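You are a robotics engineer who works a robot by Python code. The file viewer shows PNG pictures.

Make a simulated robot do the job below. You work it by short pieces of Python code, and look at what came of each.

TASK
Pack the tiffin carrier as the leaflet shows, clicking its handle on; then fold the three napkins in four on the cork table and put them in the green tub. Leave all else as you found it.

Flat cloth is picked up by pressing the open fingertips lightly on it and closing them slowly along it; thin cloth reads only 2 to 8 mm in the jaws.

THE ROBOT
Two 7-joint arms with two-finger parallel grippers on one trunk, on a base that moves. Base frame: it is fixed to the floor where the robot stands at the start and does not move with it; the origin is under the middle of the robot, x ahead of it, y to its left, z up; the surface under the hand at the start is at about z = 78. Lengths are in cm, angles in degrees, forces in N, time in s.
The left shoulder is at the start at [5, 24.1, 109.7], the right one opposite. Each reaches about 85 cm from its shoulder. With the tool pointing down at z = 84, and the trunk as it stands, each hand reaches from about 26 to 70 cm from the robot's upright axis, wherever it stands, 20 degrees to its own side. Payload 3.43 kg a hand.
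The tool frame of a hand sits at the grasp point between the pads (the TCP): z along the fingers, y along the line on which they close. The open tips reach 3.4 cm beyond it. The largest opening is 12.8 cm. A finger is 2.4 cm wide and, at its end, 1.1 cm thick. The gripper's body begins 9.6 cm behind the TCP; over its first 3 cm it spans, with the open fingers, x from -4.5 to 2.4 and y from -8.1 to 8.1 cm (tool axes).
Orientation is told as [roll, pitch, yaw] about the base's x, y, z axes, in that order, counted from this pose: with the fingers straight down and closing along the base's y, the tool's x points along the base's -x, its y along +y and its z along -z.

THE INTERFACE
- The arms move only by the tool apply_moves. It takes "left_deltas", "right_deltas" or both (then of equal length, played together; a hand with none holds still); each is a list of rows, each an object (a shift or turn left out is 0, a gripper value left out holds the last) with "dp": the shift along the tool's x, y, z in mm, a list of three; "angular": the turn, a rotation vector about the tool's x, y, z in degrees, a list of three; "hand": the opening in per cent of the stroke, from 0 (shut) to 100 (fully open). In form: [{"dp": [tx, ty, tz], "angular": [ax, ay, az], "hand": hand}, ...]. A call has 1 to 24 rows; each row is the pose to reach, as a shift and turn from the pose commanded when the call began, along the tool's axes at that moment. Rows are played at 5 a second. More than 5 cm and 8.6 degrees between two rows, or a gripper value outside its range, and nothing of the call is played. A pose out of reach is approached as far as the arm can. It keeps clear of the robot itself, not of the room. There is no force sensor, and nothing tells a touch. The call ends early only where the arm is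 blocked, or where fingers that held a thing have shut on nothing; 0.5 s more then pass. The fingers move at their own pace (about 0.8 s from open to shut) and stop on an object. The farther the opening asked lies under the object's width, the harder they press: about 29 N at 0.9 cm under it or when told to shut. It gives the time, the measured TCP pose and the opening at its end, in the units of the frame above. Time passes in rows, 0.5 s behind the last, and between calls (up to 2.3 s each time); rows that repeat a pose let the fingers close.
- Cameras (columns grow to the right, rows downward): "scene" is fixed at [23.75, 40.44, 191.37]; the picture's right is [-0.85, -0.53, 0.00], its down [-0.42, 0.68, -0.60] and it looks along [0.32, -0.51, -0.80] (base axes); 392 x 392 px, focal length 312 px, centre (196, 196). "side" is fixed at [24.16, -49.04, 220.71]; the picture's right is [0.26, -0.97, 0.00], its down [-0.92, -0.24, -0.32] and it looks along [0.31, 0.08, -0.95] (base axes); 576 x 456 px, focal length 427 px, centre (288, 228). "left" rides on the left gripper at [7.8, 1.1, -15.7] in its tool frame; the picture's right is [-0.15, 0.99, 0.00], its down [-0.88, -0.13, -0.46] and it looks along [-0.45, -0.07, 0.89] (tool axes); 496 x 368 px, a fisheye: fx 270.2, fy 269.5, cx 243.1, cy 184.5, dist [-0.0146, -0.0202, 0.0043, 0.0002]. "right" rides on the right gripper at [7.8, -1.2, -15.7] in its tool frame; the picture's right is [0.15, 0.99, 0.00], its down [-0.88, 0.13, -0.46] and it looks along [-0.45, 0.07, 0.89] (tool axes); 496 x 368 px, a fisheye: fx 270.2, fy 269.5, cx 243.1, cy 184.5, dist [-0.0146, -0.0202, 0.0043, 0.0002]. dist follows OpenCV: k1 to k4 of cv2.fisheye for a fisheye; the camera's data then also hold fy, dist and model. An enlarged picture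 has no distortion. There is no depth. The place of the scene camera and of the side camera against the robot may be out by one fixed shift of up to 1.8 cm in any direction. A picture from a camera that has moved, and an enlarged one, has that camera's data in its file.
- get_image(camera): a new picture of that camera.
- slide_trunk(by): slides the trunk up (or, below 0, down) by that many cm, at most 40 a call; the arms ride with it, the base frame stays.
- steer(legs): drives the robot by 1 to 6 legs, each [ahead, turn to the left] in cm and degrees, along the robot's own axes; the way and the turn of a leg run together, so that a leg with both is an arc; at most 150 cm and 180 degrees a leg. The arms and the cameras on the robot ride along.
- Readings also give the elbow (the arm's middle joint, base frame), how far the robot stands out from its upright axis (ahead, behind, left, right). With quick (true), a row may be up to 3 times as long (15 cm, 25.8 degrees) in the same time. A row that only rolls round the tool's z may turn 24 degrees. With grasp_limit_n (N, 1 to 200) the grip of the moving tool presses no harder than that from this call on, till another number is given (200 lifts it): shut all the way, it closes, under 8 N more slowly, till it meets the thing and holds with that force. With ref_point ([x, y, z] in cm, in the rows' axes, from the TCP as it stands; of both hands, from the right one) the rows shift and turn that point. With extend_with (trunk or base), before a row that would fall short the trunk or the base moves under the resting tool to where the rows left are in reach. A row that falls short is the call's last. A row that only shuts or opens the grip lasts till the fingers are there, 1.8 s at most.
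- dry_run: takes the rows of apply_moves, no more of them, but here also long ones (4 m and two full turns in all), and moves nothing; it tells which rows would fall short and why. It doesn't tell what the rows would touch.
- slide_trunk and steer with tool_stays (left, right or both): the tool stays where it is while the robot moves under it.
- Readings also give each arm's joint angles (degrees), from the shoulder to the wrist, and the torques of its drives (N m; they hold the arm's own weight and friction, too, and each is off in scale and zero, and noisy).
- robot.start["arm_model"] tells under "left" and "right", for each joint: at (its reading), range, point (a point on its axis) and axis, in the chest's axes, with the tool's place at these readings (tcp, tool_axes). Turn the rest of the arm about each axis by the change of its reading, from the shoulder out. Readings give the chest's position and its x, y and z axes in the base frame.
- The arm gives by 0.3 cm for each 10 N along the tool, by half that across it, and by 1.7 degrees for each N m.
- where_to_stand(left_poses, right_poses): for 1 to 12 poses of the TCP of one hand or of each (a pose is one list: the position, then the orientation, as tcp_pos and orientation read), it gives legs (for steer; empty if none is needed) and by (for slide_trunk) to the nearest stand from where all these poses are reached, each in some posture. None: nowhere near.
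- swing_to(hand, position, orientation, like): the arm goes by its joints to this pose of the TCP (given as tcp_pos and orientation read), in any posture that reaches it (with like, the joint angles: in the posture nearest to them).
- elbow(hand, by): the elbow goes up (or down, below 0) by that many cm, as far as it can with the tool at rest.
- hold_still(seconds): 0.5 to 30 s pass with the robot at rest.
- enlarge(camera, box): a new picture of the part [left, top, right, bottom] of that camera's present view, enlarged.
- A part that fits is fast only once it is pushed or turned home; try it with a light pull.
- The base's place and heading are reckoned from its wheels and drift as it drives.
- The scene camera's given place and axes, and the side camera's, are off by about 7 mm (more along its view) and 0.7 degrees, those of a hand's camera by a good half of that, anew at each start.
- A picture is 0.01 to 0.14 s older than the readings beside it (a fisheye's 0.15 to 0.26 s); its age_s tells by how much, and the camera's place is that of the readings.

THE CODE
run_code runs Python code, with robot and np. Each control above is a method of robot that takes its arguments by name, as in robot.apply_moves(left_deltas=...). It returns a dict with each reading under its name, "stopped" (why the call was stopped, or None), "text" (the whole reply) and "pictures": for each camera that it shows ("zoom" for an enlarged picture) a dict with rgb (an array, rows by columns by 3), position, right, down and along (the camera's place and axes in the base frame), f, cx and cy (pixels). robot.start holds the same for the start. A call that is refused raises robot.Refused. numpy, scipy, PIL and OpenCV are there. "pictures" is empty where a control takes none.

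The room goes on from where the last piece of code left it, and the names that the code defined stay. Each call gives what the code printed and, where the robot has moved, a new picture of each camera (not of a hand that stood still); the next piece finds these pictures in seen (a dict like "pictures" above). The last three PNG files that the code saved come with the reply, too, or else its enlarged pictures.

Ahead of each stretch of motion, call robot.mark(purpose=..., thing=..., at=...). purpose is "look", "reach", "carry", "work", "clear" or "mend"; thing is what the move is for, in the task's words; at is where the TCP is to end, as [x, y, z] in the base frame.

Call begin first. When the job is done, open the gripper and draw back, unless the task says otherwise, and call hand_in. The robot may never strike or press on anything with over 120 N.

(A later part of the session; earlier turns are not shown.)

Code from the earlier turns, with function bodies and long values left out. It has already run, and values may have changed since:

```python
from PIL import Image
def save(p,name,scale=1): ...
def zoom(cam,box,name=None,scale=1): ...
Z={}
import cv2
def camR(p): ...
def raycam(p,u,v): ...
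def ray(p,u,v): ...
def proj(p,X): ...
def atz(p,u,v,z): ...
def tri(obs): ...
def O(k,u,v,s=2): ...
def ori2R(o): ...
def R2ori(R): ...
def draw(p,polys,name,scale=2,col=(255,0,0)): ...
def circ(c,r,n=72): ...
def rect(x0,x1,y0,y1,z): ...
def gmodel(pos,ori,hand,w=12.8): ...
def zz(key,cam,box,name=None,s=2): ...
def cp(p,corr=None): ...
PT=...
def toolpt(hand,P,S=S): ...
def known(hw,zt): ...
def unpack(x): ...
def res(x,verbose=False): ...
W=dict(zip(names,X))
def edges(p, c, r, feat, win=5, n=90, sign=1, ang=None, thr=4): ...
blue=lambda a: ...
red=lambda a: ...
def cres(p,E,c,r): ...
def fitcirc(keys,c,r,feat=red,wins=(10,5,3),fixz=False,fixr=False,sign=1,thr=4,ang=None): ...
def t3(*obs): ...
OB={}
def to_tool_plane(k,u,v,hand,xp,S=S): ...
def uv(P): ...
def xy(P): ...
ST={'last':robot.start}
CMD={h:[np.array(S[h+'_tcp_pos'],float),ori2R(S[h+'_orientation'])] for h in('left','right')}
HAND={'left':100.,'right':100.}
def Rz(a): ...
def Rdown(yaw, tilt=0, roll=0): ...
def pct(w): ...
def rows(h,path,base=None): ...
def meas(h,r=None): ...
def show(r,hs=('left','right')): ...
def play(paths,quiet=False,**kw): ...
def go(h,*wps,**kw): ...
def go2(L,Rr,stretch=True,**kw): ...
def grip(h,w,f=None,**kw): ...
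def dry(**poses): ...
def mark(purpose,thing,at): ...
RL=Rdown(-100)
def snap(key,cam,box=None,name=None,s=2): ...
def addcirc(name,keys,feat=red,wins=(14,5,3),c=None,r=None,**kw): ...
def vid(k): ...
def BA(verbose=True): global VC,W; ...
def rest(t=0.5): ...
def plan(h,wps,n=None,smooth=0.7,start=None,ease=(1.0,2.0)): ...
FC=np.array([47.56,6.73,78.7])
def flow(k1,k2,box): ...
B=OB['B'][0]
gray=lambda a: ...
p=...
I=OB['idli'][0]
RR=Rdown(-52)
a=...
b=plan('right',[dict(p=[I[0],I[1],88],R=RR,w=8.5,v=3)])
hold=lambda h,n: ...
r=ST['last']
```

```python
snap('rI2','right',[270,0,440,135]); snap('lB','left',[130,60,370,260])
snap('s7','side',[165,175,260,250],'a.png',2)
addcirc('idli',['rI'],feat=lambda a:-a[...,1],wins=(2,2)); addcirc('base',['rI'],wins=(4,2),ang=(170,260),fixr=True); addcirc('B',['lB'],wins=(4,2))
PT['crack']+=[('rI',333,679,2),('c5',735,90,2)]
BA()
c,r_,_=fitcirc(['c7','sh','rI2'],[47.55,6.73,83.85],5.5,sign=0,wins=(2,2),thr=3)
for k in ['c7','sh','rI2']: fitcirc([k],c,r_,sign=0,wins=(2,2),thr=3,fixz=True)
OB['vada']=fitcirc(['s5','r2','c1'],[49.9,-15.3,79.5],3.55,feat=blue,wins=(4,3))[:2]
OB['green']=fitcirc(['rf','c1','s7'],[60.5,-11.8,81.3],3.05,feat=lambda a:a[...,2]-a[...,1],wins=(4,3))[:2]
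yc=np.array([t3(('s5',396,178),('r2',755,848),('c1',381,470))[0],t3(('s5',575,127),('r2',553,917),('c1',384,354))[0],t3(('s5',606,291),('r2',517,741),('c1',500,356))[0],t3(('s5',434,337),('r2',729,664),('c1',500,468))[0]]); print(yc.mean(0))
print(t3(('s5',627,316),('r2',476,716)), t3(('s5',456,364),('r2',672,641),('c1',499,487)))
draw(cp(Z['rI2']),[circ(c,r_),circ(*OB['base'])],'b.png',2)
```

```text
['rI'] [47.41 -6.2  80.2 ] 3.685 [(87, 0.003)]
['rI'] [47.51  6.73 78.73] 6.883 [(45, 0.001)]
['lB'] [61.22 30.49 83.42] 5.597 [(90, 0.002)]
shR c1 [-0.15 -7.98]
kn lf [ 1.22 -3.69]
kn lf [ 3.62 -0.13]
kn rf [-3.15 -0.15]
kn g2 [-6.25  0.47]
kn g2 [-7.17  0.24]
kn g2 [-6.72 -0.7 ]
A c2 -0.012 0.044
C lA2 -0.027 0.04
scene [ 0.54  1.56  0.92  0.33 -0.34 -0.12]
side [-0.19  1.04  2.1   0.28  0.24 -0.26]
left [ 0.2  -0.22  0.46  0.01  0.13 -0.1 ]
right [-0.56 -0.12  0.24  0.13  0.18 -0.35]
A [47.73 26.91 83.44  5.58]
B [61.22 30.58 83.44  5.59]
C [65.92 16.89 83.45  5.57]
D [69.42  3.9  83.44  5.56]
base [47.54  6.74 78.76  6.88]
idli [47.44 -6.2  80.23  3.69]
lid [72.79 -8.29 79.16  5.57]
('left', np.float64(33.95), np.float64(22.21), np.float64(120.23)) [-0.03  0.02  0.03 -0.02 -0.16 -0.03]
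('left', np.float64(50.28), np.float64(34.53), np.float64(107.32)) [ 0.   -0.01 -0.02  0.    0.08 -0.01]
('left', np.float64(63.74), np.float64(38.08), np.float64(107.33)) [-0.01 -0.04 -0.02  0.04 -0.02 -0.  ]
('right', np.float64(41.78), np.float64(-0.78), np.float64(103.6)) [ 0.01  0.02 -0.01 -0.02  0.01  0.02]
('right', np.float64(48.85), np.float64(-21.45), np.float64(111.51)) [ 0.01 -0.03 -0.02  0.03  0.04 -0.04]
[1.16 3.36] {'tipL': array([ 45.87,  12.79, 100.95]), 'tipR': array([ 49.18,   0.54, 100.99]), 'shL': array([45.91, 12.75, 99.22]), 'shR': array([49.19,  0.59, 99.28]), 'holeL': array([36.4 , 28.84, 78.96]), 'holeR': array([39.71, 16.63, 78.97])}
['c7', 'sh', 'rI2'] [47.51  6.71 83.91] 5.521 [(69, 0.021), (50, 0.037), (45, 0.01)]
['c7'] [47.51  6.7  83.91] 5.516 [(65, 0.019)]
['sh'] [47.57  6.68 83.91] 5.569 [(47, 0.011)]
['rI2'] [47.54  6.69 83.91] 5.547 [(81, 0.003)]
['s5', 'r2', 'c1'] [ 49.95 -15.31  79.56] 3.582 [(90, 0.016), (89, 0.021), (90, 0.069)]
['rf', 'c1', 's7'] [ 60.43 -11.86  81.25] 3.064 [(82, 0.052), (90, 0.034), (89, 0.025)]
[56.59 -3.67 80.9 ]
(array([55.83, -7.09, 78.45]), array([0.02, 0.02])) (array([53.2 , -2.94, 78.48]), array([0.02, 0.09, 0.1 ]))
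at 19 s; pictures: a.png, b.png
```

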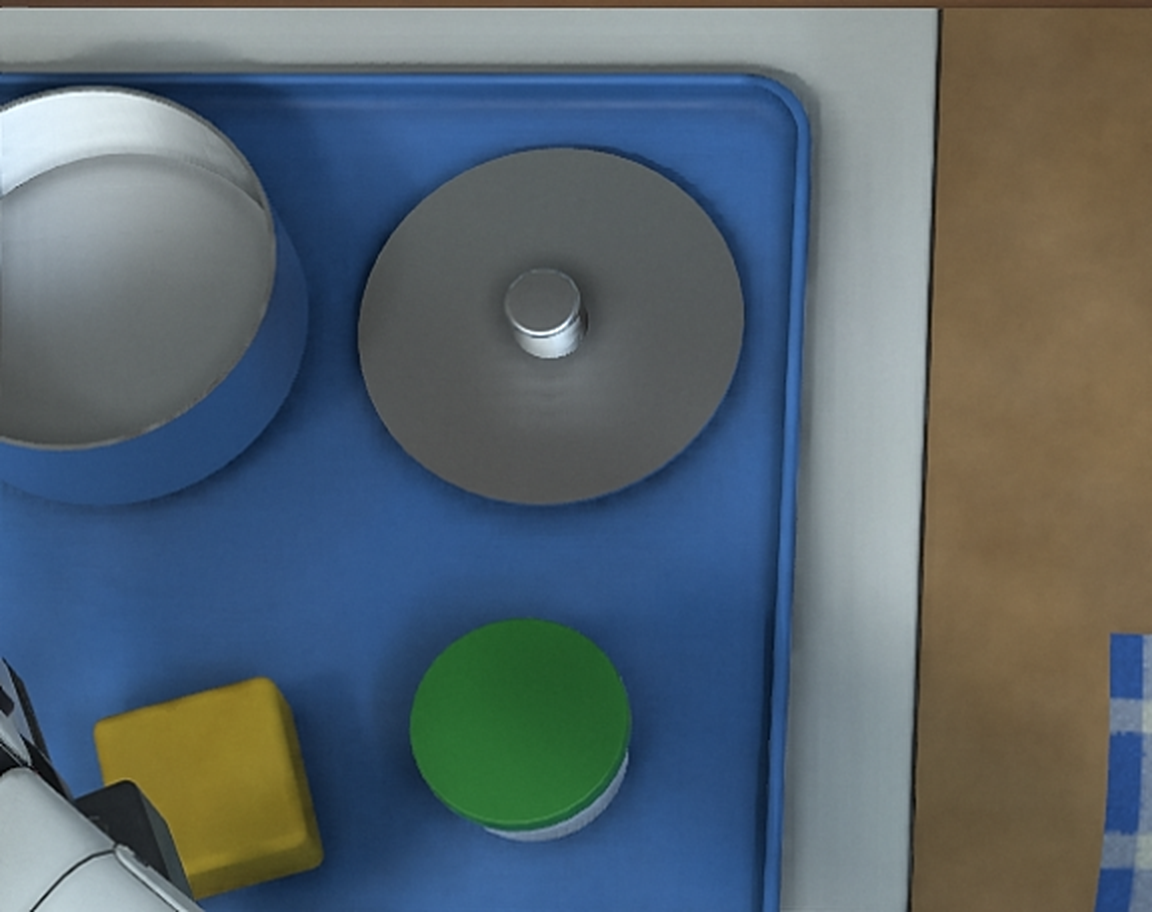

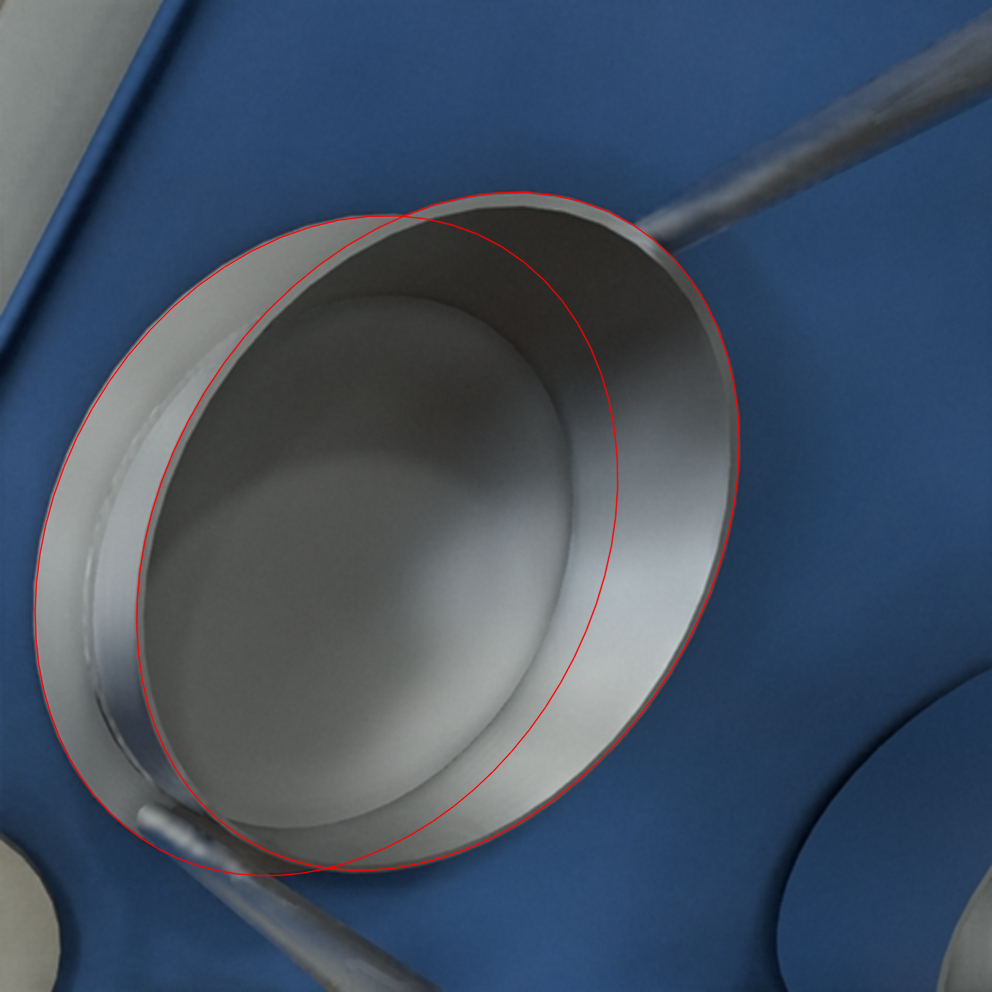

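```python
I=np.array([47.42,-6.2,80.23]); B=np.array([61.22,30.53,83.44]); FC=np.array([47.53,6.70,78.76])
mark('reach','white cake (right), second tin (left)',[I[0],I[1],82.4])
go2([dict(p=[B[0],B[1],84.3],v=2.5)],[dict(p=[I[0],I[1],82.4],v=2)])
r=grip('right',0,4)
r=grip('left',0,15)
print(r['right_width'])
```

```text
t 20.0 stopped: None chest [-0.0, 0.0, 109.67]
left [61.24, 30.56, 84.27] [-0.1, 0.0, -99.9] w 12.81 err [ 0.02  0.03 -0.03] [0.  0.1 0.1] 
   q [93.0, 31.5, -101.3, 51.6, 98.1, -84.1, -80.5] tq [16.93, -0.14, 5.65, -1.49, -0.07, -0.1, 0.06] elb [32.4, 38.6, 110.7]
right [47.42, -6.16, 82.4] [0.2, 0.0, -52.0] w 8.4 err [-0.    0.04  0.  ] [ 0.1 -0.2 -0. ] 
   q [81.4, 20.9, -85.1, 89.5, -98.1, 91.5, -59.9] tq [14.46, -1.21, 5.89, 0.39, -0.15, -0.12, 0.04] elb [34.4, -33.3, 105.4]
t 21.2 stopped: None chest [-0.0, 0.0, 109.67]
right [47.42, -6.15, 82.39] [0.2, 0.0, -52.0] w 7.33 err [-0.    0.05 -0.01] [ 0.1 -0.2 -0. ] 
   q [81.4, 20.9, -85.1, 89.5, -98.2, 91.5, -59.8] tq [14.49, -1.27, 6.51, 0.78, -0.12, -0.03, -0.01] elb [34.4, -33.3, 105.4]
t 22.3 stopped: None chest [-0.0, 0.0, 109.67]
left [61.24, 30.56, 84.32] [0.0, 0.0, -100.0] w 11.25 err [0.02 0.03 0.02] [0. 0. 0.] 
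   q [93.1, 31.5, -101.3, 51.7, 98.1, -84.1, -80.5] tq [16.43, 0.32, 5.74, -1.65, 0.03, -0.09, 0.0] elb [32.4, 38.6, 110.7]
7.3
at 22 s; pictures: scene, right, left, side
```

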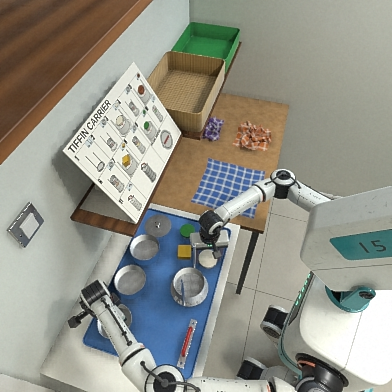

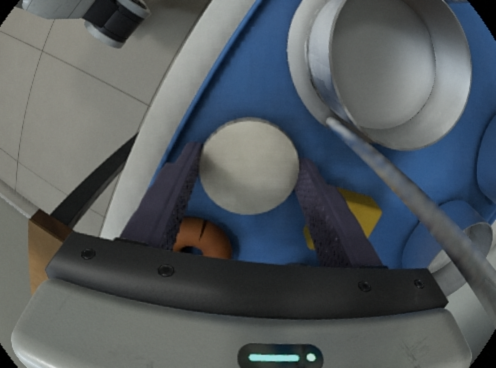

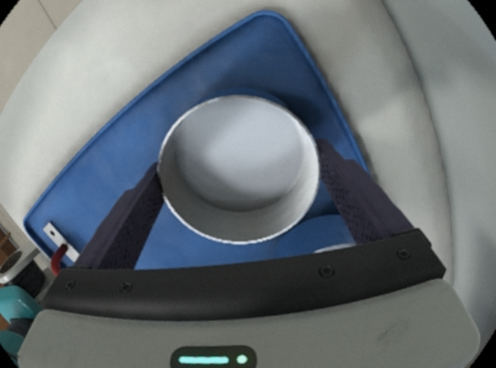

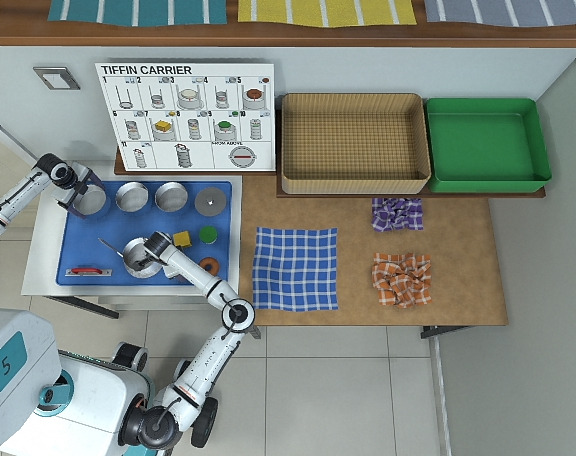

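```python
d=dry(right=[([I[0],I[1],106.5],RR),([FC[0],FC[1],106.5],RR),([FC[0],FC[1],83.6],RR)])
assert 'every row' in d['text']
mark('carry','white cake',[FC[0],FC[1],83.7])
r=go('right',dict(p=[I[0],I[1],104.5],v=3.8),dict(p=[I[0],-3.5,107.2],v=3.5),dict(p=[FC[0],4.2,107.2],v=3.5),dict(p=[FC[0],FC[1],104.5],v=3),dict(p=[FC[0],FC[1],89],v=3),smooth=0.5)
snap('rh','right',[130,60,370,260],'a.png'); snap('ch','scene',[160,235,230,310],'c.png',2.5)
p,R=meas('right')
c,r_,_=fitcirc(['rh'],[p[0],p[1],p[2]-2.17],3.69,feat=lambda a:-a[...,1],wins=(4,2),fixz=True,sign=0)
fitcirc(['rh'],[FC[0],FC[1],83.88],5.5,sign=0,wins=(3,2),thr=3,fixz=True);
```

```text
every row is in reach
t 26.3 stopped: None chest [-0.0, 0.0, 109.71]
right [47.57, 6.67, 88.99] [0.2, 0.0, -52.0] w 7.3 err [ 0.04 -0.03 -0.01] [ 0.1 -0.2 -0. ] 
   q [98.1, -2.1, -96.1, 69.0, -80.2, 86.8, -57.5] tq [15.06, -0.31, 6.09, -1.08, -0.05, -0.09, -0.09] elb [35.6, -21.0, 113.8]
['rh'] [47.58  6.64 86.82] 3.647 [(67, 0.021)]
['rh'] [47.55  6.72 83.88] 5.463 [(43, 0.016)]
at 26 s; pictures: scene, right, side, a.png, c.png
```

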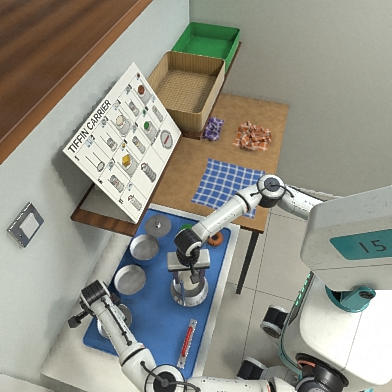

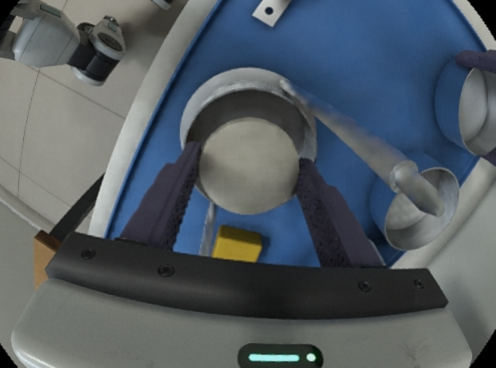

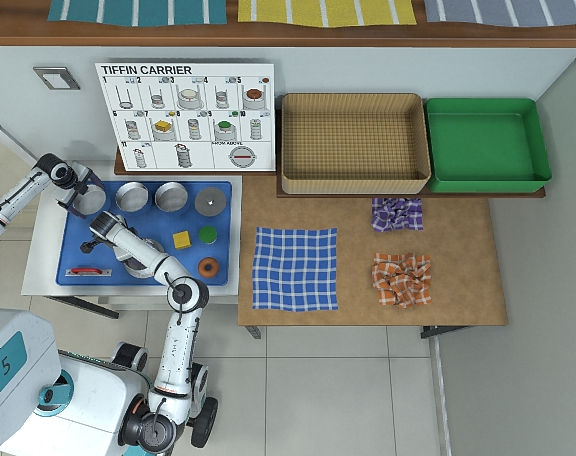

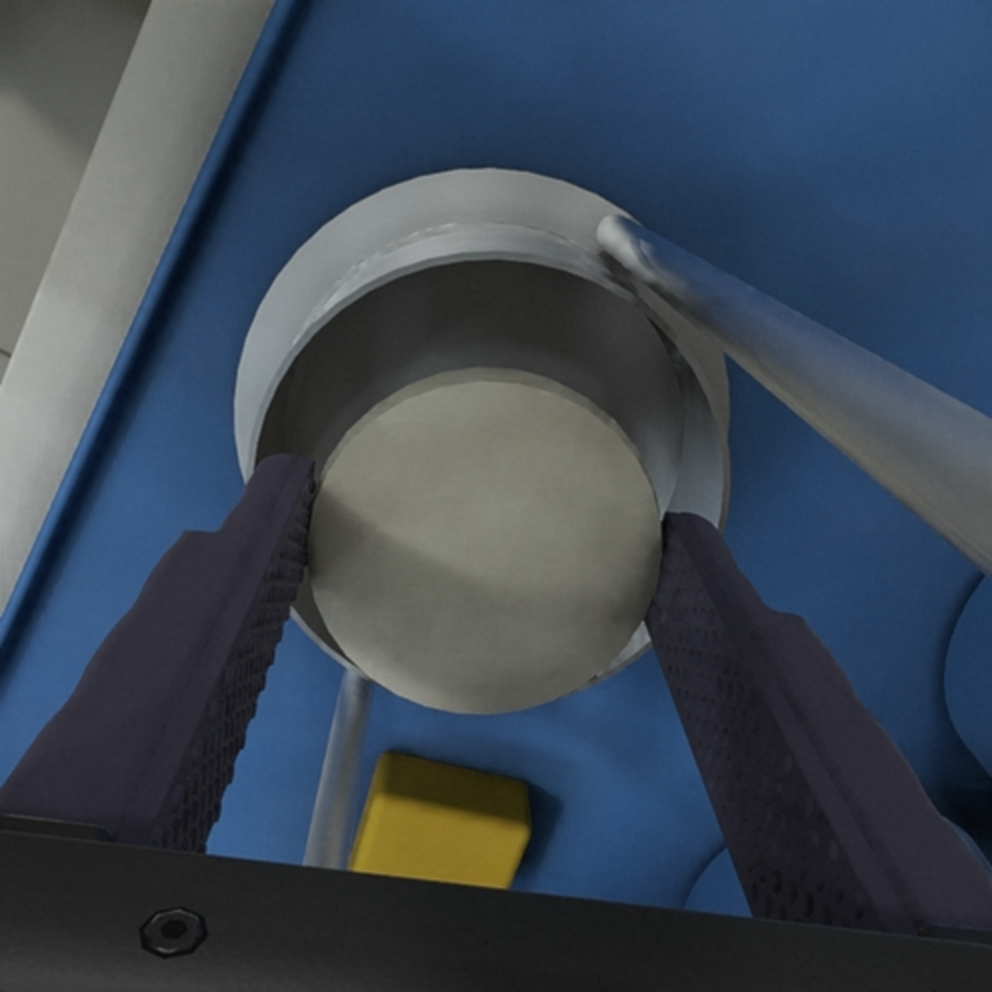

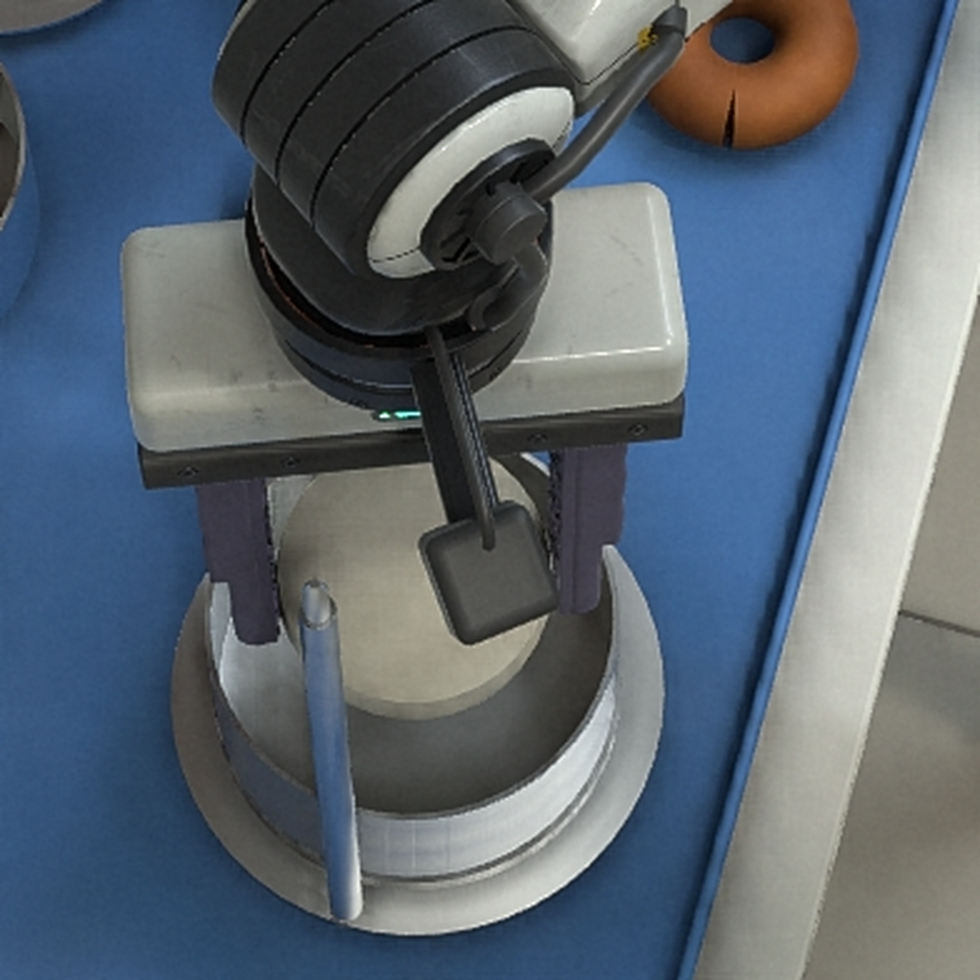

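```python
r=go('right',dict(p=[FC[0],FC[1]+0.03,84.6],v=1.6),dict(p=[FC[0],FC[1]+0.03,83.62],v=0.6))
snap('rh2','right',[130,60,370,260])
mark('clear','white cake',[FC[0],FC[1],106])
r=grip('right',8.05)
snap('rh3','right',[130,60,370,260])
Image.fromarray(np.hstack([Z[k]['rgb'] for k in('rh','rh2','rh3')])).save('a.png')
```

```text
t 27.8 stopped: None chest [-0.0, 0.0, 109.71]
right [47.55, 6.75, 83.57] [0.2, 0.0, -52.0] w 7.3 err [ 0.02  0.02 -0.05] [ 0.1 -0.2 -0. ] 
   q [93.0, -2.6, -99.4, 69.0, -83.8, 82.0, -57.1] tq [15.31, -0.49, 6.29, -0.68, -0.2, -0.14, 0.06] elb [35.9, -20.8, 111.0]
t 28.6 stopped: None chest [-0.0, 0.0, 109.71]
right [47.56, 6.77, 83.64] [0.2, 0.0, -52.0] w 7.98 err [0.03 0.04 0.02] [ 0.1 -0.2 -0. ] 
   q [93.1, -2.6, -99.4, 68.9, -83.7, 82.1, -57.2] tq [13.9, -0.3, 5.82, -0.64, -0.03, 0.08, -0.02] elb [35.9, -20.7, 111.1]
at 29 s; pictures: scene, right, side, a.png
```

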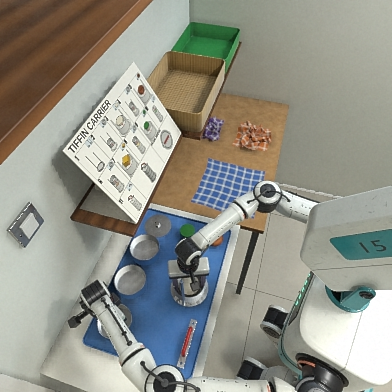

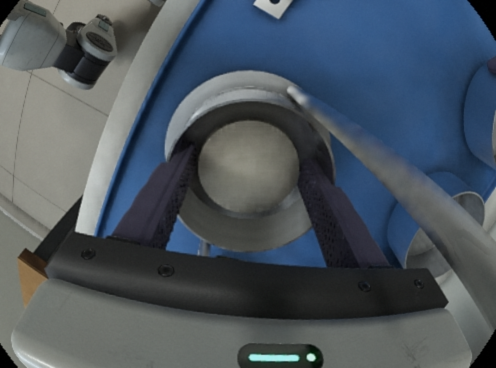

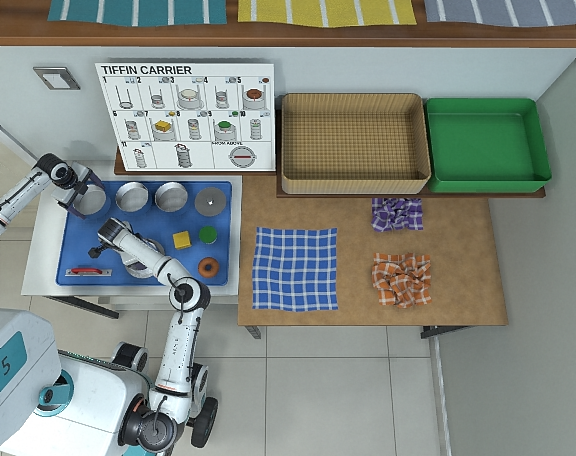

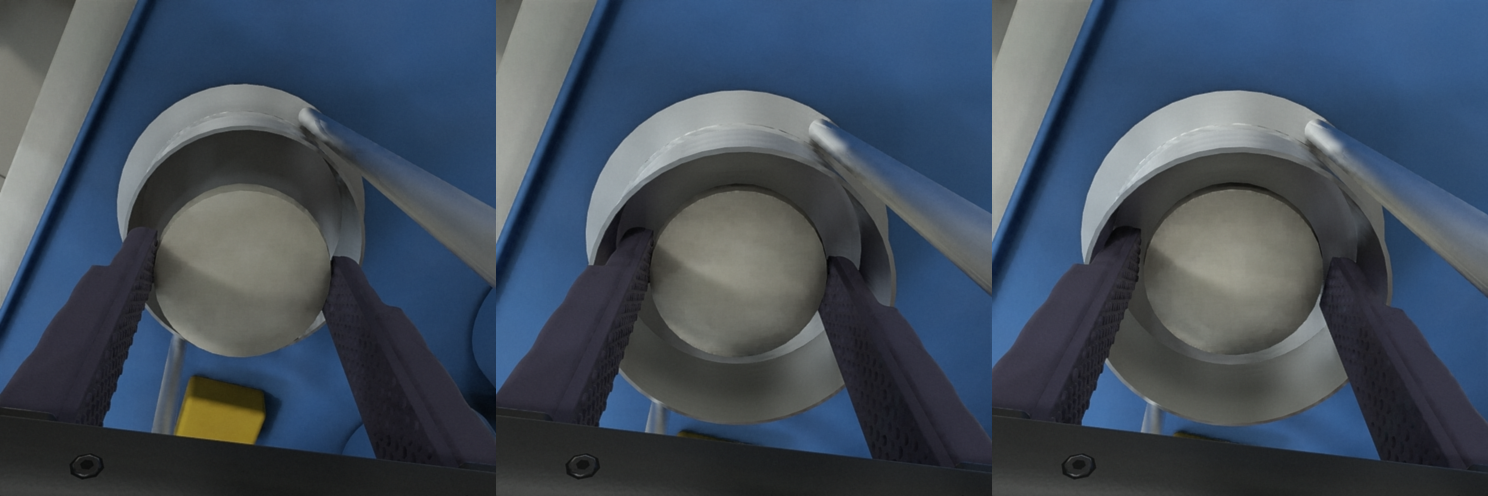

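```python
V=OB['vada'][0]
a=plan('right',[dict(p=[FC[0],FC[1]+0.03,88],v=2.2),dict(p=[FC[0],FC[1],104.8],v=4),dict(p=[48,3,106.5]),dict(p=[49.2,-9,105.5]),dict(p=[V[0],V[1],97]),dict(p=[V[0],V[1],88],w=8.3)],smooth=0.5)
b=plan('left',[dict(p=[B[0],B[1],92],v=3.5),dict(p=[57,25,104]),dict(p=[52.5,17.5,109]),dict(p=[FC[0],FC[1]+0.08,108.2],v=3.5)])
print(len(a),len(b))
mark('carry','second tin',[FC[0],FC[1],89.3])
r=play({'right':a,'left':hold('left',7)+b})
rest()
def checktin(hand='left',dz=0.8,extra=()):
    snap('lh',hand,[130,50,370,270]); snap('sh','side',[80,205,175,280])
    p,R=meas(hand)
    c,r_,_=fitcirc(['lh','sh'],[p[0],p[1],p[2]-dz],5.55,sign=0,wins=(3,2),thr=3)
    print('tin in tool',R.T@(c-p),'tcp',p)
    draw(cp(Z['sh']),[circ(c,5.6),circ(c-[0,0,4.55],5.6),W['tipR'],W['shR'],circ(*OB['base'])],'a.png')
    draw(cp(Z['lh']),[circ(c,5.6),circ(c-[0,0,4.55],5.6),W['tipL'],W['shL'],circ(*OB['base'])],'b.png')
    return c
checktin()
snap('rV','right',[130,60,370,260]); fitcirc(['rV'],*OB['vada'],feat=blue,wins=(4,3),fixz=True);
```

```text
16 13
t 33.0 stopped: None chest [0.01, 0.0, 109.75]
right [49.95, -15.31, 87.98] [0.3, 0.1, -52.0] w 8.28 err [ 0.    0.   -0.02] [ 0.3 -0.2 -0. ] 
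   q [96.8, 33.2, -96.3, 90.6, -84.3, 87.2, -71.1] tq [15.01, -0.32, 6.22, -1.1, -0.01, -0.09, 0.0] elb [31.9, -39.4, 112.7]
left [47.53, 6.71, 108.18] [0.0, 0.1, -99.9] w 11.25 err [-0.   -0.07 -0.02] [ 0.1 -0.   0.1] 
   q [118.5, 16.5, -91.7, 74.5, 114.9, -103.3, -39.4] tq [13.7, 1.5, 6.5, -3.27, 0.01, -0.05, -0.01] elb [31.7, 31.0, 124.1]
['lh', 'sh'] [ 47.54   6.73 107.4 ] 5.533 [(90, 0.004), (39, 0.03)]
tin in tool [-0.01 -0.01  0.77] tcp [ 47.55   6.74 108.17]
['rV'] [ 49.96 -15.44  79.56] 3.605 [(90, 0.025)]
at 34 s; pictures: scene, right, left, side, a.png, b.png
```

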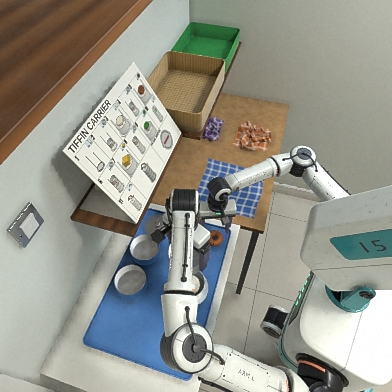

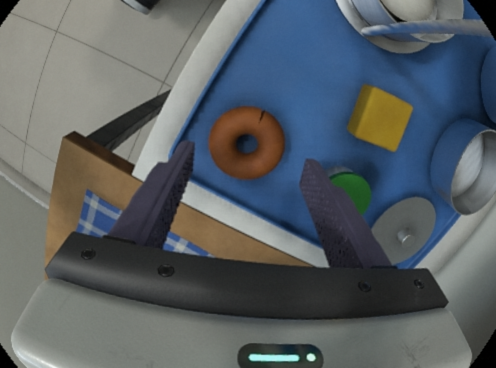

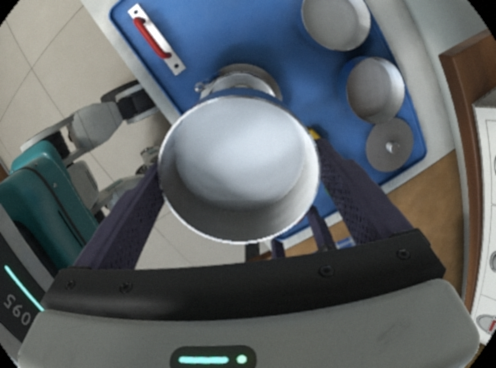

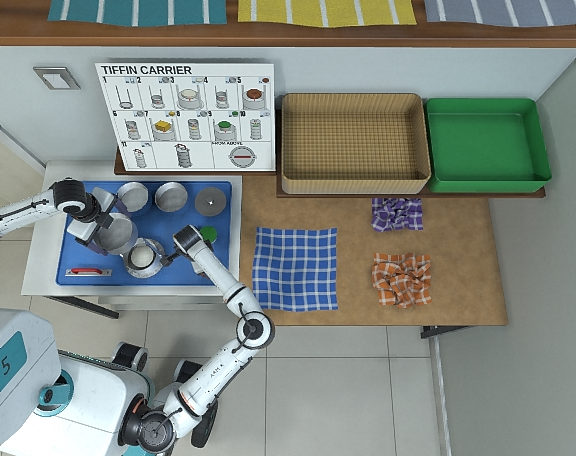

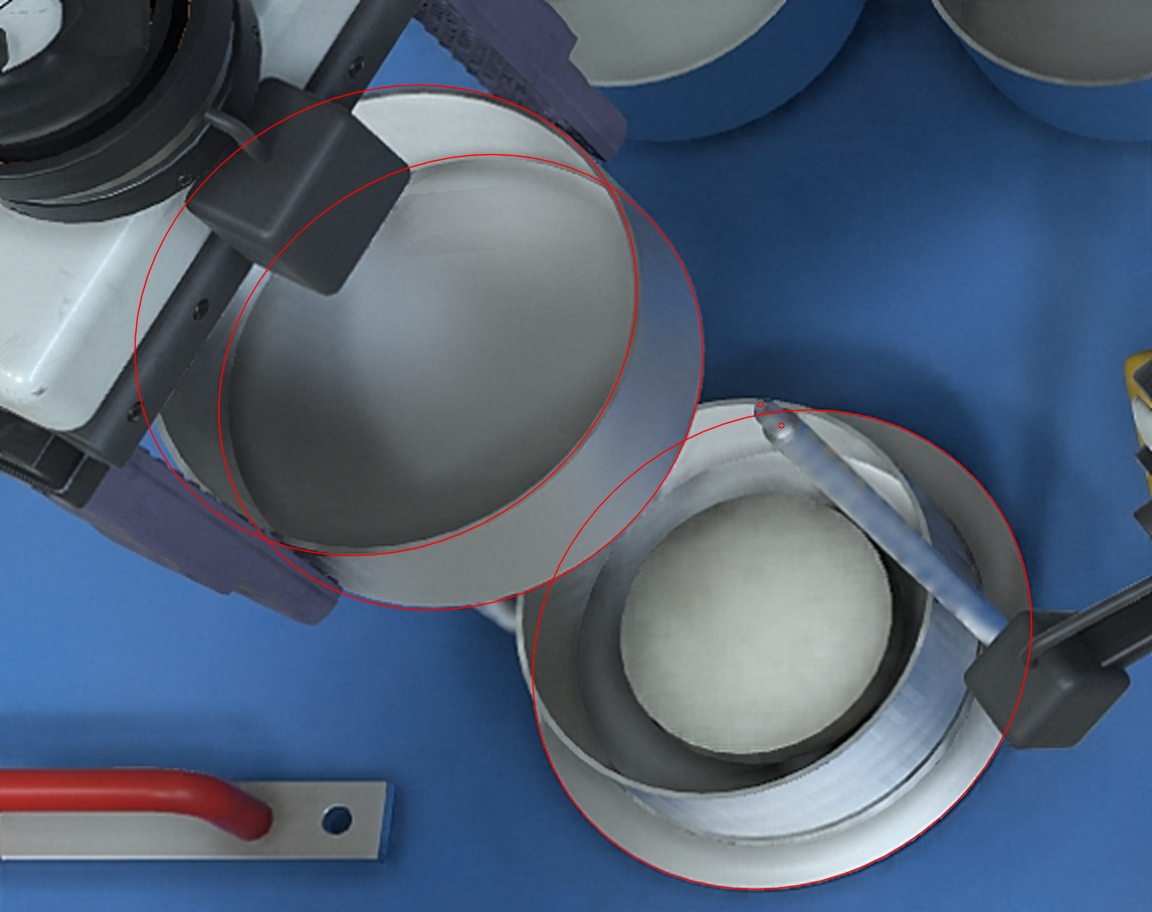

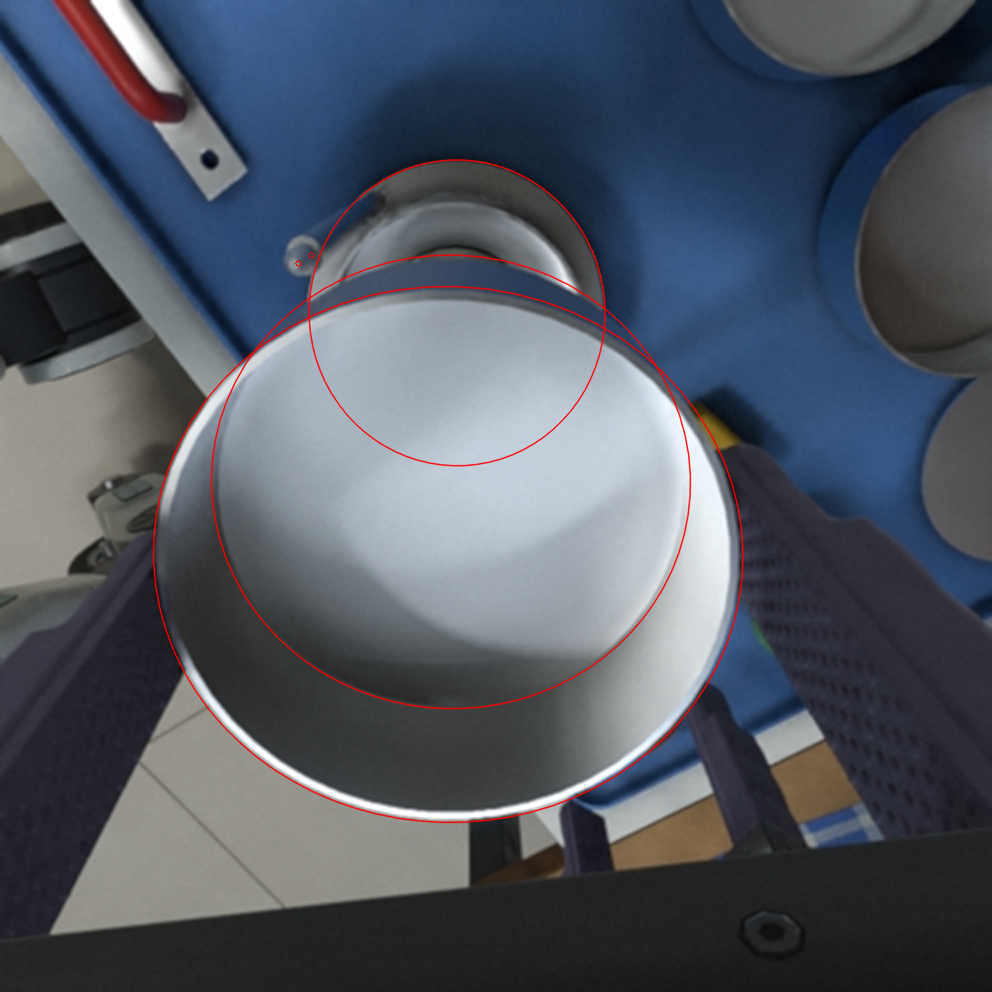

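```python
V=np.array([49.95,-15.38,79.56])
a=plan('left',[dict(p=[47.53,6.74,103.5],v=1.6),dict(p=[47.53,6.71,90.6],v=2.6),dict(p=[47.53,6.70,89.05],v=0.5)],ease=(1,1))
b=plan('right',[dict(p=[V[0],V[1],82.3],v=1.5)])
r=play({'left':a,'right':hold('right',len(a)-len(b))+b})
snap('lh2','left',[130,50,370,270]); snap('sh','side',[95,215,190,290],'a.png',2)
p,R=meas('left')
c,r_,_=fitcirc(['lh2','sh'],[p[0],p[1],p[2]-0.8],5.55,sign=0,wins=(3,2),thr=3)
print(flow('lh','lh2',[170,380,290,425]))
```

```text
t 36.2 stopped: None chest [-0.01, -0.01, 109.74]
left [47.55, 6.67, 89.2] [0.0, 0.1, -100.0] w 11.25 err [ 0.02 -0.03  0.15] [ 0.1 -0.  -0. ] 
   q [103.0, 20.8, -101.9, 89.6, 102.3, -83.2, -33.2] tq [13.12, 0.65, 6.33, -1.5, -0.16, -0.01, 0.09] elb [34.0, 33.3, 116.0]
right [49.96, -15.43, 82.25] [0.2, 0.1, -52.0] w 8.28 err [ 0.01 -0.05 -0.05] [ 0.2 -0.1 -0. ] 
   q [91.2, 33.0, -98.7, 90.2, -88.9, 81.7, -71.0] tq [14.44, -0.61, 6.76, 0.34, -0.22, -0.15, 0.01] elb [32.1, -39.3, 110.0]
['lh2', 'sh'] [47.54  6.71 88.51] 5.504 [(84, 0.004), (46, 0.026)]
((0.15771316837859928, 0.6572716545808888), 0.35608968522813583)
at 36 s; pictures: scene, right, left, side, a.png
```

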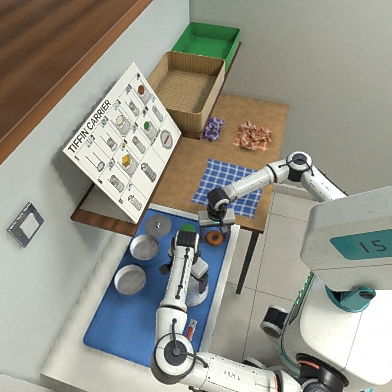

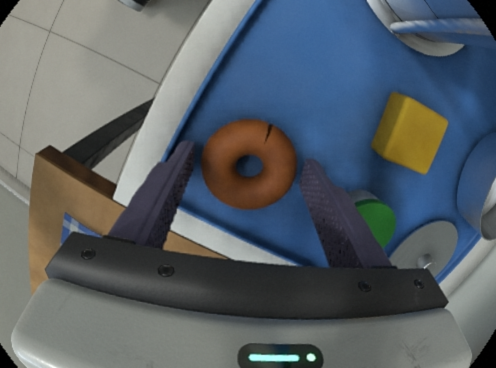

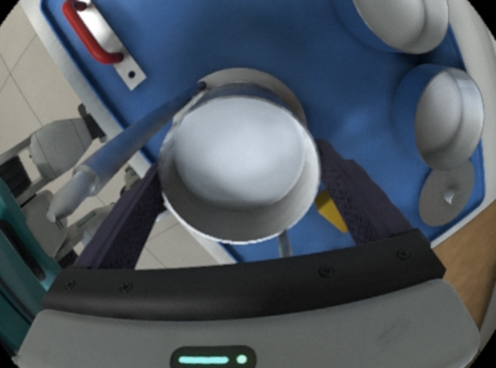

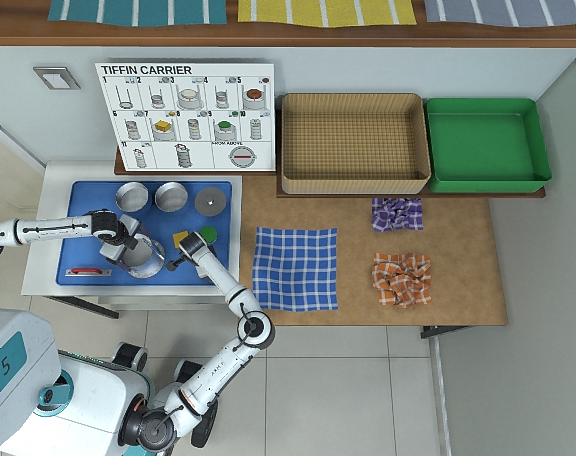

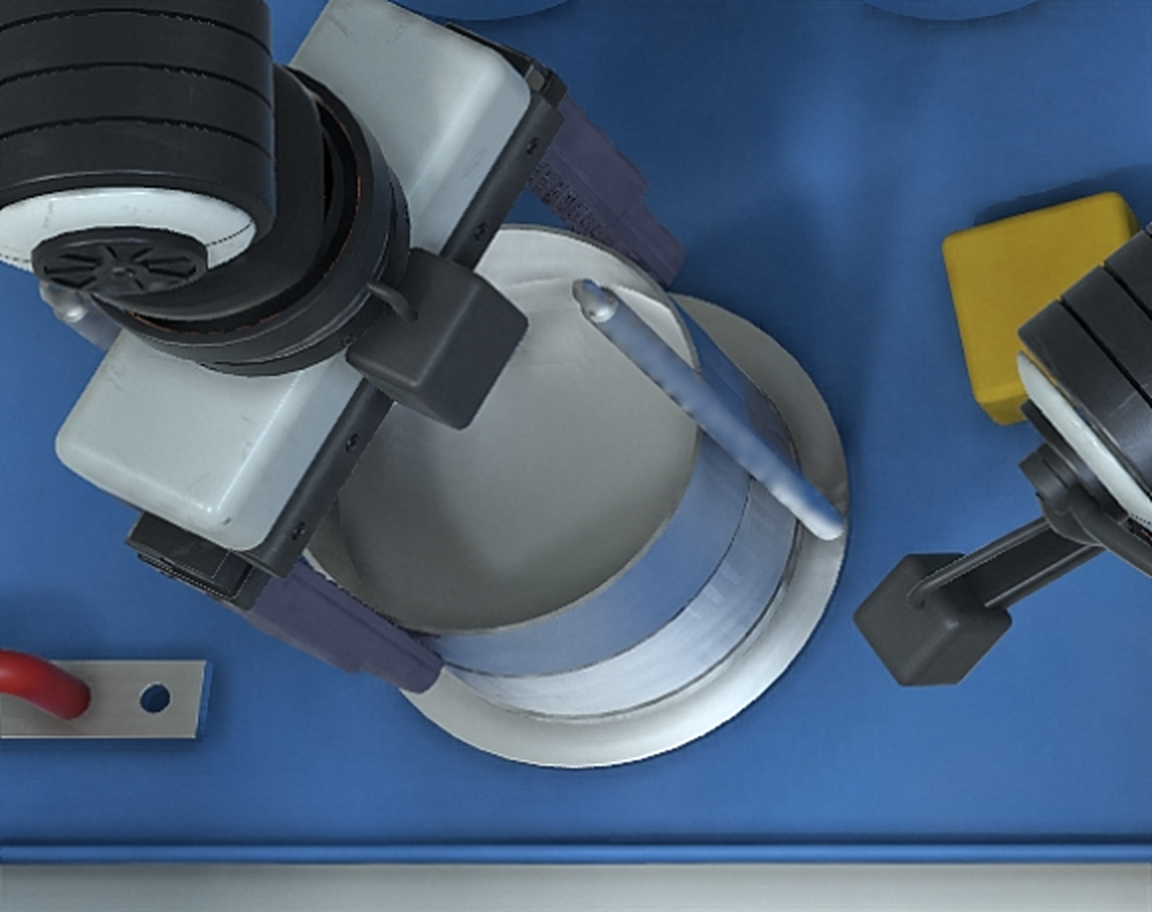

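```python
P=tri([(cp(Z['c4']),607/2.5,533/2.5),(cp(Z['s3']),277,14.5)])[0]; P2=tri([(cp(Z['c4']),612/2.5,555/2.5),(cp(Z['s3']),291,32)])[0]; print(uv(P),uv(P2))
def boxpts(x0,x1,y0,y1,z0,z1,d=0.8):
    g=[np.linspace(a,b,max(2,int(abs(b-a)/d)+1)) for a,b in((x0,x1),(y0,y1),(z0,z1))]
    P=np.array(np.meshgrid(*g,indexing='ij')).reshape(3,-1).T
    m=np.zeros(len(P),bool)
    for i in range(3): m|=(P[:,i]==g[i][0])|(P[:,i]==g[i][-1])
    return P[m]
def handpts(h,w):
    s=1.3 if h=='left' else -1.7; L=[]
    for sg in(1,-1):
        L+=[boxpts(-1.2,1.2,sg*w/2,sg*(w/2+1.1),-0.9,3.4),boxpts(-1.35,1.35,sg*w/2,sg*(w/2+1.55),-9.6,-0.9),boxpts(-1.5,1.5,sg*w/2,sg*(w/2+1.7),-11,-8.2)]
    L+=[boxpts(-2.4,2.4,-6.6,6.6,-15,-9.6),boxpts(-4.5,-2.4,-1.7,1.7,-15,-11),boxpts(6.6,10.3,s-1.5,s+1.5,-18.8,-14.8),boxpts(3,7,s*.6-.8,s*.6+.8,-18.5,-15.8)]
    for z in np.arange(-20,-14.5,1): L.append(circ([0,0,z],3.9,24))
    for ph in np.radians(np.arange(-50,91,20)): L.append(circ([0,0,-23.6-4.2*np.sin(ph)],5.8*np.cos(ph)**.4 if ph<1.5 else 0.1,24))
    return np.vstack(L)
BOX={'shelf1':[64.2,88,-48,-4.9,108.3,110.3]}
CYL={'rodL':[45.89,12.77,0.45,78,101],'rodR':[49.19,0.57,0.45,78,101]}
def clear(h,path,w=None,load=None,only=None):
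    best={}
    for i,(p,R,g) in enumerate(path):
        H=handpts(h,(g*0.128 if w is None else w))
        sets={'':p+H@R.T}
        if load is not None: sets['load-']=p+load@R.T
        for nm,Q in sets.items():
            U=uv(Q)
            for k,b in BOX.items():
                d=np.linalg.norm(np.maximum(0,np.maximum(np.array(b[::2])-U,U-np.array(b[1::2]))),axis=1).min()
                if d<best.get(nm+k,(1e9,))[0]: best[nm+k]=(round(float(d),1),i)
            for k,c in CYL.items():
                d=np.hypot(np.maximum(0,np.hypot(Q[:,0]-c[0],Q[:,1]-c[1])-c[2]),np.maximum(0,np.maximum(c[3]-Q[:,2],Q[:,2]-c[4]))).min()
                if d<best.get(nm+k,(1e9,))[0]: best[nm+k]=(round(float(d),1),i)
    print(h,len(path),{k:v for k,v in best.items() if v[0]<12})
def tingrasp(c,R): return np.array([c[0],c[1],c[2]-1.3])-2.1*R[:,2]
def tinload(R,c,p): return (np.vstack([circ([c[0],c[1],c[2]-d],5.6,48) for d in(0,1.5,3,4.5,5)])-p)@R
C=np.array([65.92,16.87,83.44]); RC=Rdown(-70,14); gC=tingrasp(C,RC); print(gC)
aL=plan('left',[dict(p=[47.53,6.7,104.8],v=3.8,w=12.8),dict(p=[50,10,106],R=Rdown(-95,2)),dict(p=[59,18,100],R=Rdown(-78,12)),dict(p=gC-7.5*RC[:,2],R=RC)],smooth=0.5,start=(*CMD['left'],100))
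clear('left',aL); clear('left',[(gC,RC,100)])
dry(left=[([47.53,6.7,105],RL),(gC-7.5*RC[:,2],RC),(gC,RC)]);
bR=plan('right',[dict(p=[V[0],V[1],92],v=3.5),dict(p=[49.3,-10,104]),dict(p=[48.4,-3.5,107.2],v=3.8),dict(p=[FC[0],4.2,107.2],v=3.5),dict(p=[FC[0],FC[1],104.5],v=3),dict(p=[FC[0],FC[1],93.5],v=3)],smooth=0.5)
clear('right',bR,w=7.1,load=np.vstack([circ([0,0,z],3.6) for z in(1.5,2.7,3.9)]))
```

```text
[ 64.17  -5.04 109.88] [ 64.19  -5.07 108.23]
[65.75 17.35 84.18]
left 12 {'shelf1': (1.9, 6), 'rodL': (0.3, 6), 'rodR': (1.5, 0)}
left 1 {'shelf1': (4.6, 0), 'rodL': (11.7, 0)}
every row is in reach
right 17 {'shelf1': (9.5, 13), 'rodL': (3.6, 16), 'rodR': (2.9, 8), 'load-rodL': (2.2, 12), 'load-rodR': (1.8, 10)}
at 36 s; pictures: scene, side
```

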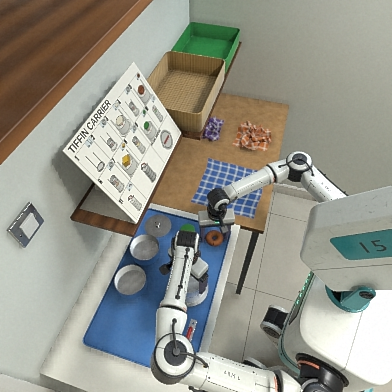

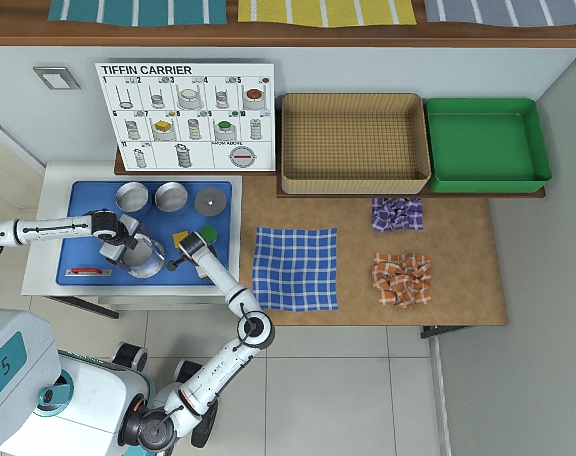

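```python
wl=[dict(p=[47.53,6.7,105],v=3.8),dict(p=[49.5,12,107],R=Rdown(-97,1)),dict(p=[55.5,20.5,105.5],R=Rdown(-85,7)),dict(p=[62,21,97],R=Rdown(-73,13)),dict(p=gC-7.5*RC[:,2],R=RC)]
aL=plan('left',wl,smooth=0.5,start=(*CMD['left'],100)); clear('left',aL[3:])
mark('clear','second tin',[FC[0],FC[1],106])
grip('left',12.8,quiet=True)
mark('reach','brown ring',[V[0],V[1],82.3])
r=grip('right',0,4)
```

```text
left 11 {'shelf1': (4.5, 3), 'rodL': (2.5, 3), 'rodR': (5.4, 0)}
t 38.5 stopped: None chest [0.0, 0.0, 109.74]
right [49.98, -15.41, 82.3] [0.3, 0.1, -52.0] w 6.92 err [ 0.03 -0.03  0.  ] [ 0.3 -0.2 -0. ] 
   q [91.3, 33.0, -98.7, 90.2, -89.0, 81.7, -71.0] tq [14.79, -0.26, 6.23, 0.28, -0.08, -0.02, -0.01] elb [32.1, -39.4, 110.0]
at 39 s; pictures: scene, right, left, side
```

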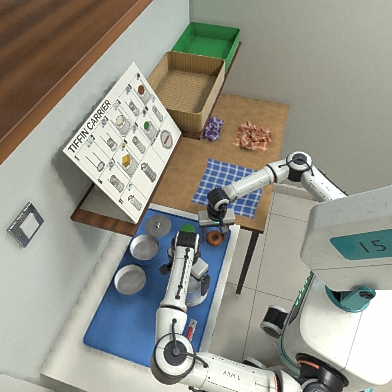

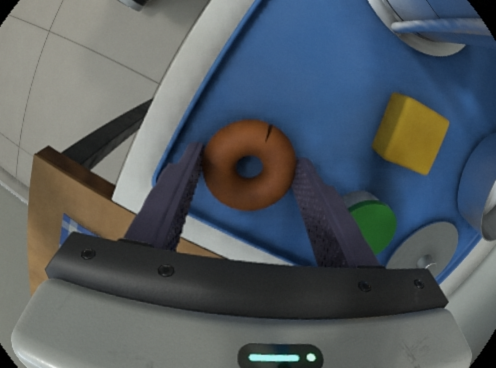

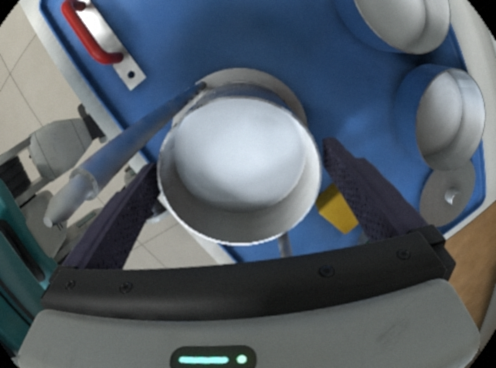

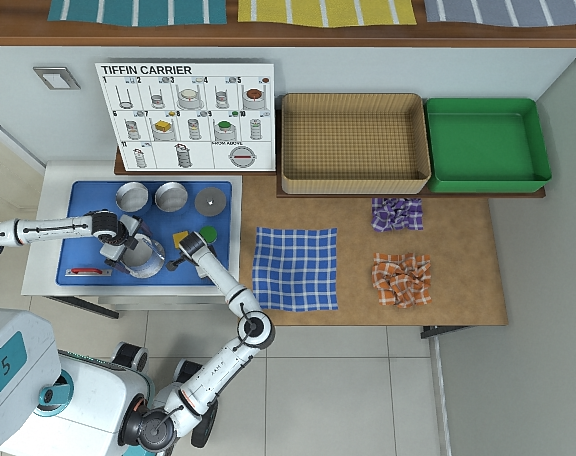

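```python
aL=plan('left',wl,smooth=0.5)
mark('carry','brown ring',[FC[0],FC[1],88.1])
r=play({'left':aL,'right':hold('right',6)+bR})
snap('rh','right',[130,60,370,260],'a.png'); snap('lC','left',[130,60,370,260],'b.png')
p,R=meas('right')
c,r_,_=fitcirc(['rh'],[p[0],p[1],p[2]-2.74],3.55,feat=blue,wins=(4,2),fixz=True,sign=1)
fitcirc(['rh'],[FC[0],FC[1],88.38],5.5,sign=0,wins=(3,2),thr=3,fixz=True)
fitcirc(['lC'],C,5.58,wins=(5,2),fixz=True);
```

```text
t 43.5 stopped: None chest [0.01, 0.0, 109.74]
left [65.13, 19.11, 91.44] [-0.1, -14.0, -70.2] w 12.81 err [ 0.    0.06 -0.01] [-0.   0.1 -0.2] 
   q [97.3, 20.7, -98.0, 41.7, 109.4, -82.5, -50.1] tq [17.26, 0.04, 5.23, -1.84, 0.18, 0.08, 0.03] elb [34.5, 33.2, 113.2]
right [47.55, 6.73, 93.44] [0.0, 0.1, -52.0] w 8.28 err [ 0.02  0.03 -0.06] [ 0.1  0.1 -0. ] 
   q [101.7, -2.6, -92.9, 67.1, -77.8, 91.3, -58.5] tq [14.47, 1.24, 5.72, -1.07, -0.06, -0.05, 0.02] elb [35.3, -20.7, 115.9]
Traceback (most recent call last):
  File "code37", line 7, in <module>
    c,r_,_=fitcirc(['rh'],[p[0],p[1],p[2]-2.74],3.55,feat=blue,wins=(4,2),fixz=True,sign=1)
           ~~~~~~~^^^^^^^^^^^^^^^^^^^^^^^^^^^^^^^^^^^^^^^^^^^^^^^^^^^^^^^^^^^^^^^^^^^^^^^^^
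  File "code11", line 40, in fitcirc
    s=least_squares(f,np.r_[c,r],loss='cauchy',f_scale=0.04); c=s.x[:3]; r=s.x[3]
  File "code11", line 39, in <lambda>
    f=lambda x:np.r_[np.concatenate([cres(p,E,x[:3],x[3]) for p,E in zip(ps,Es) if len(E)]),(x[2]-c0[2])*(100 if fixz else 0.01),(x[3]-r0)*(100 if fixr else 0.01)]
                     ~~~~~~~~~~~~~~^^^^^^^^^^^^^^^^^^^^^^^^^^^^^^^^^^^^^^^^^^^^^^^^^^^^^^^^
ValueError: need at least one array to concatenate
at 43 s; pictures: scene, right, left, side, a.png, b.png
```

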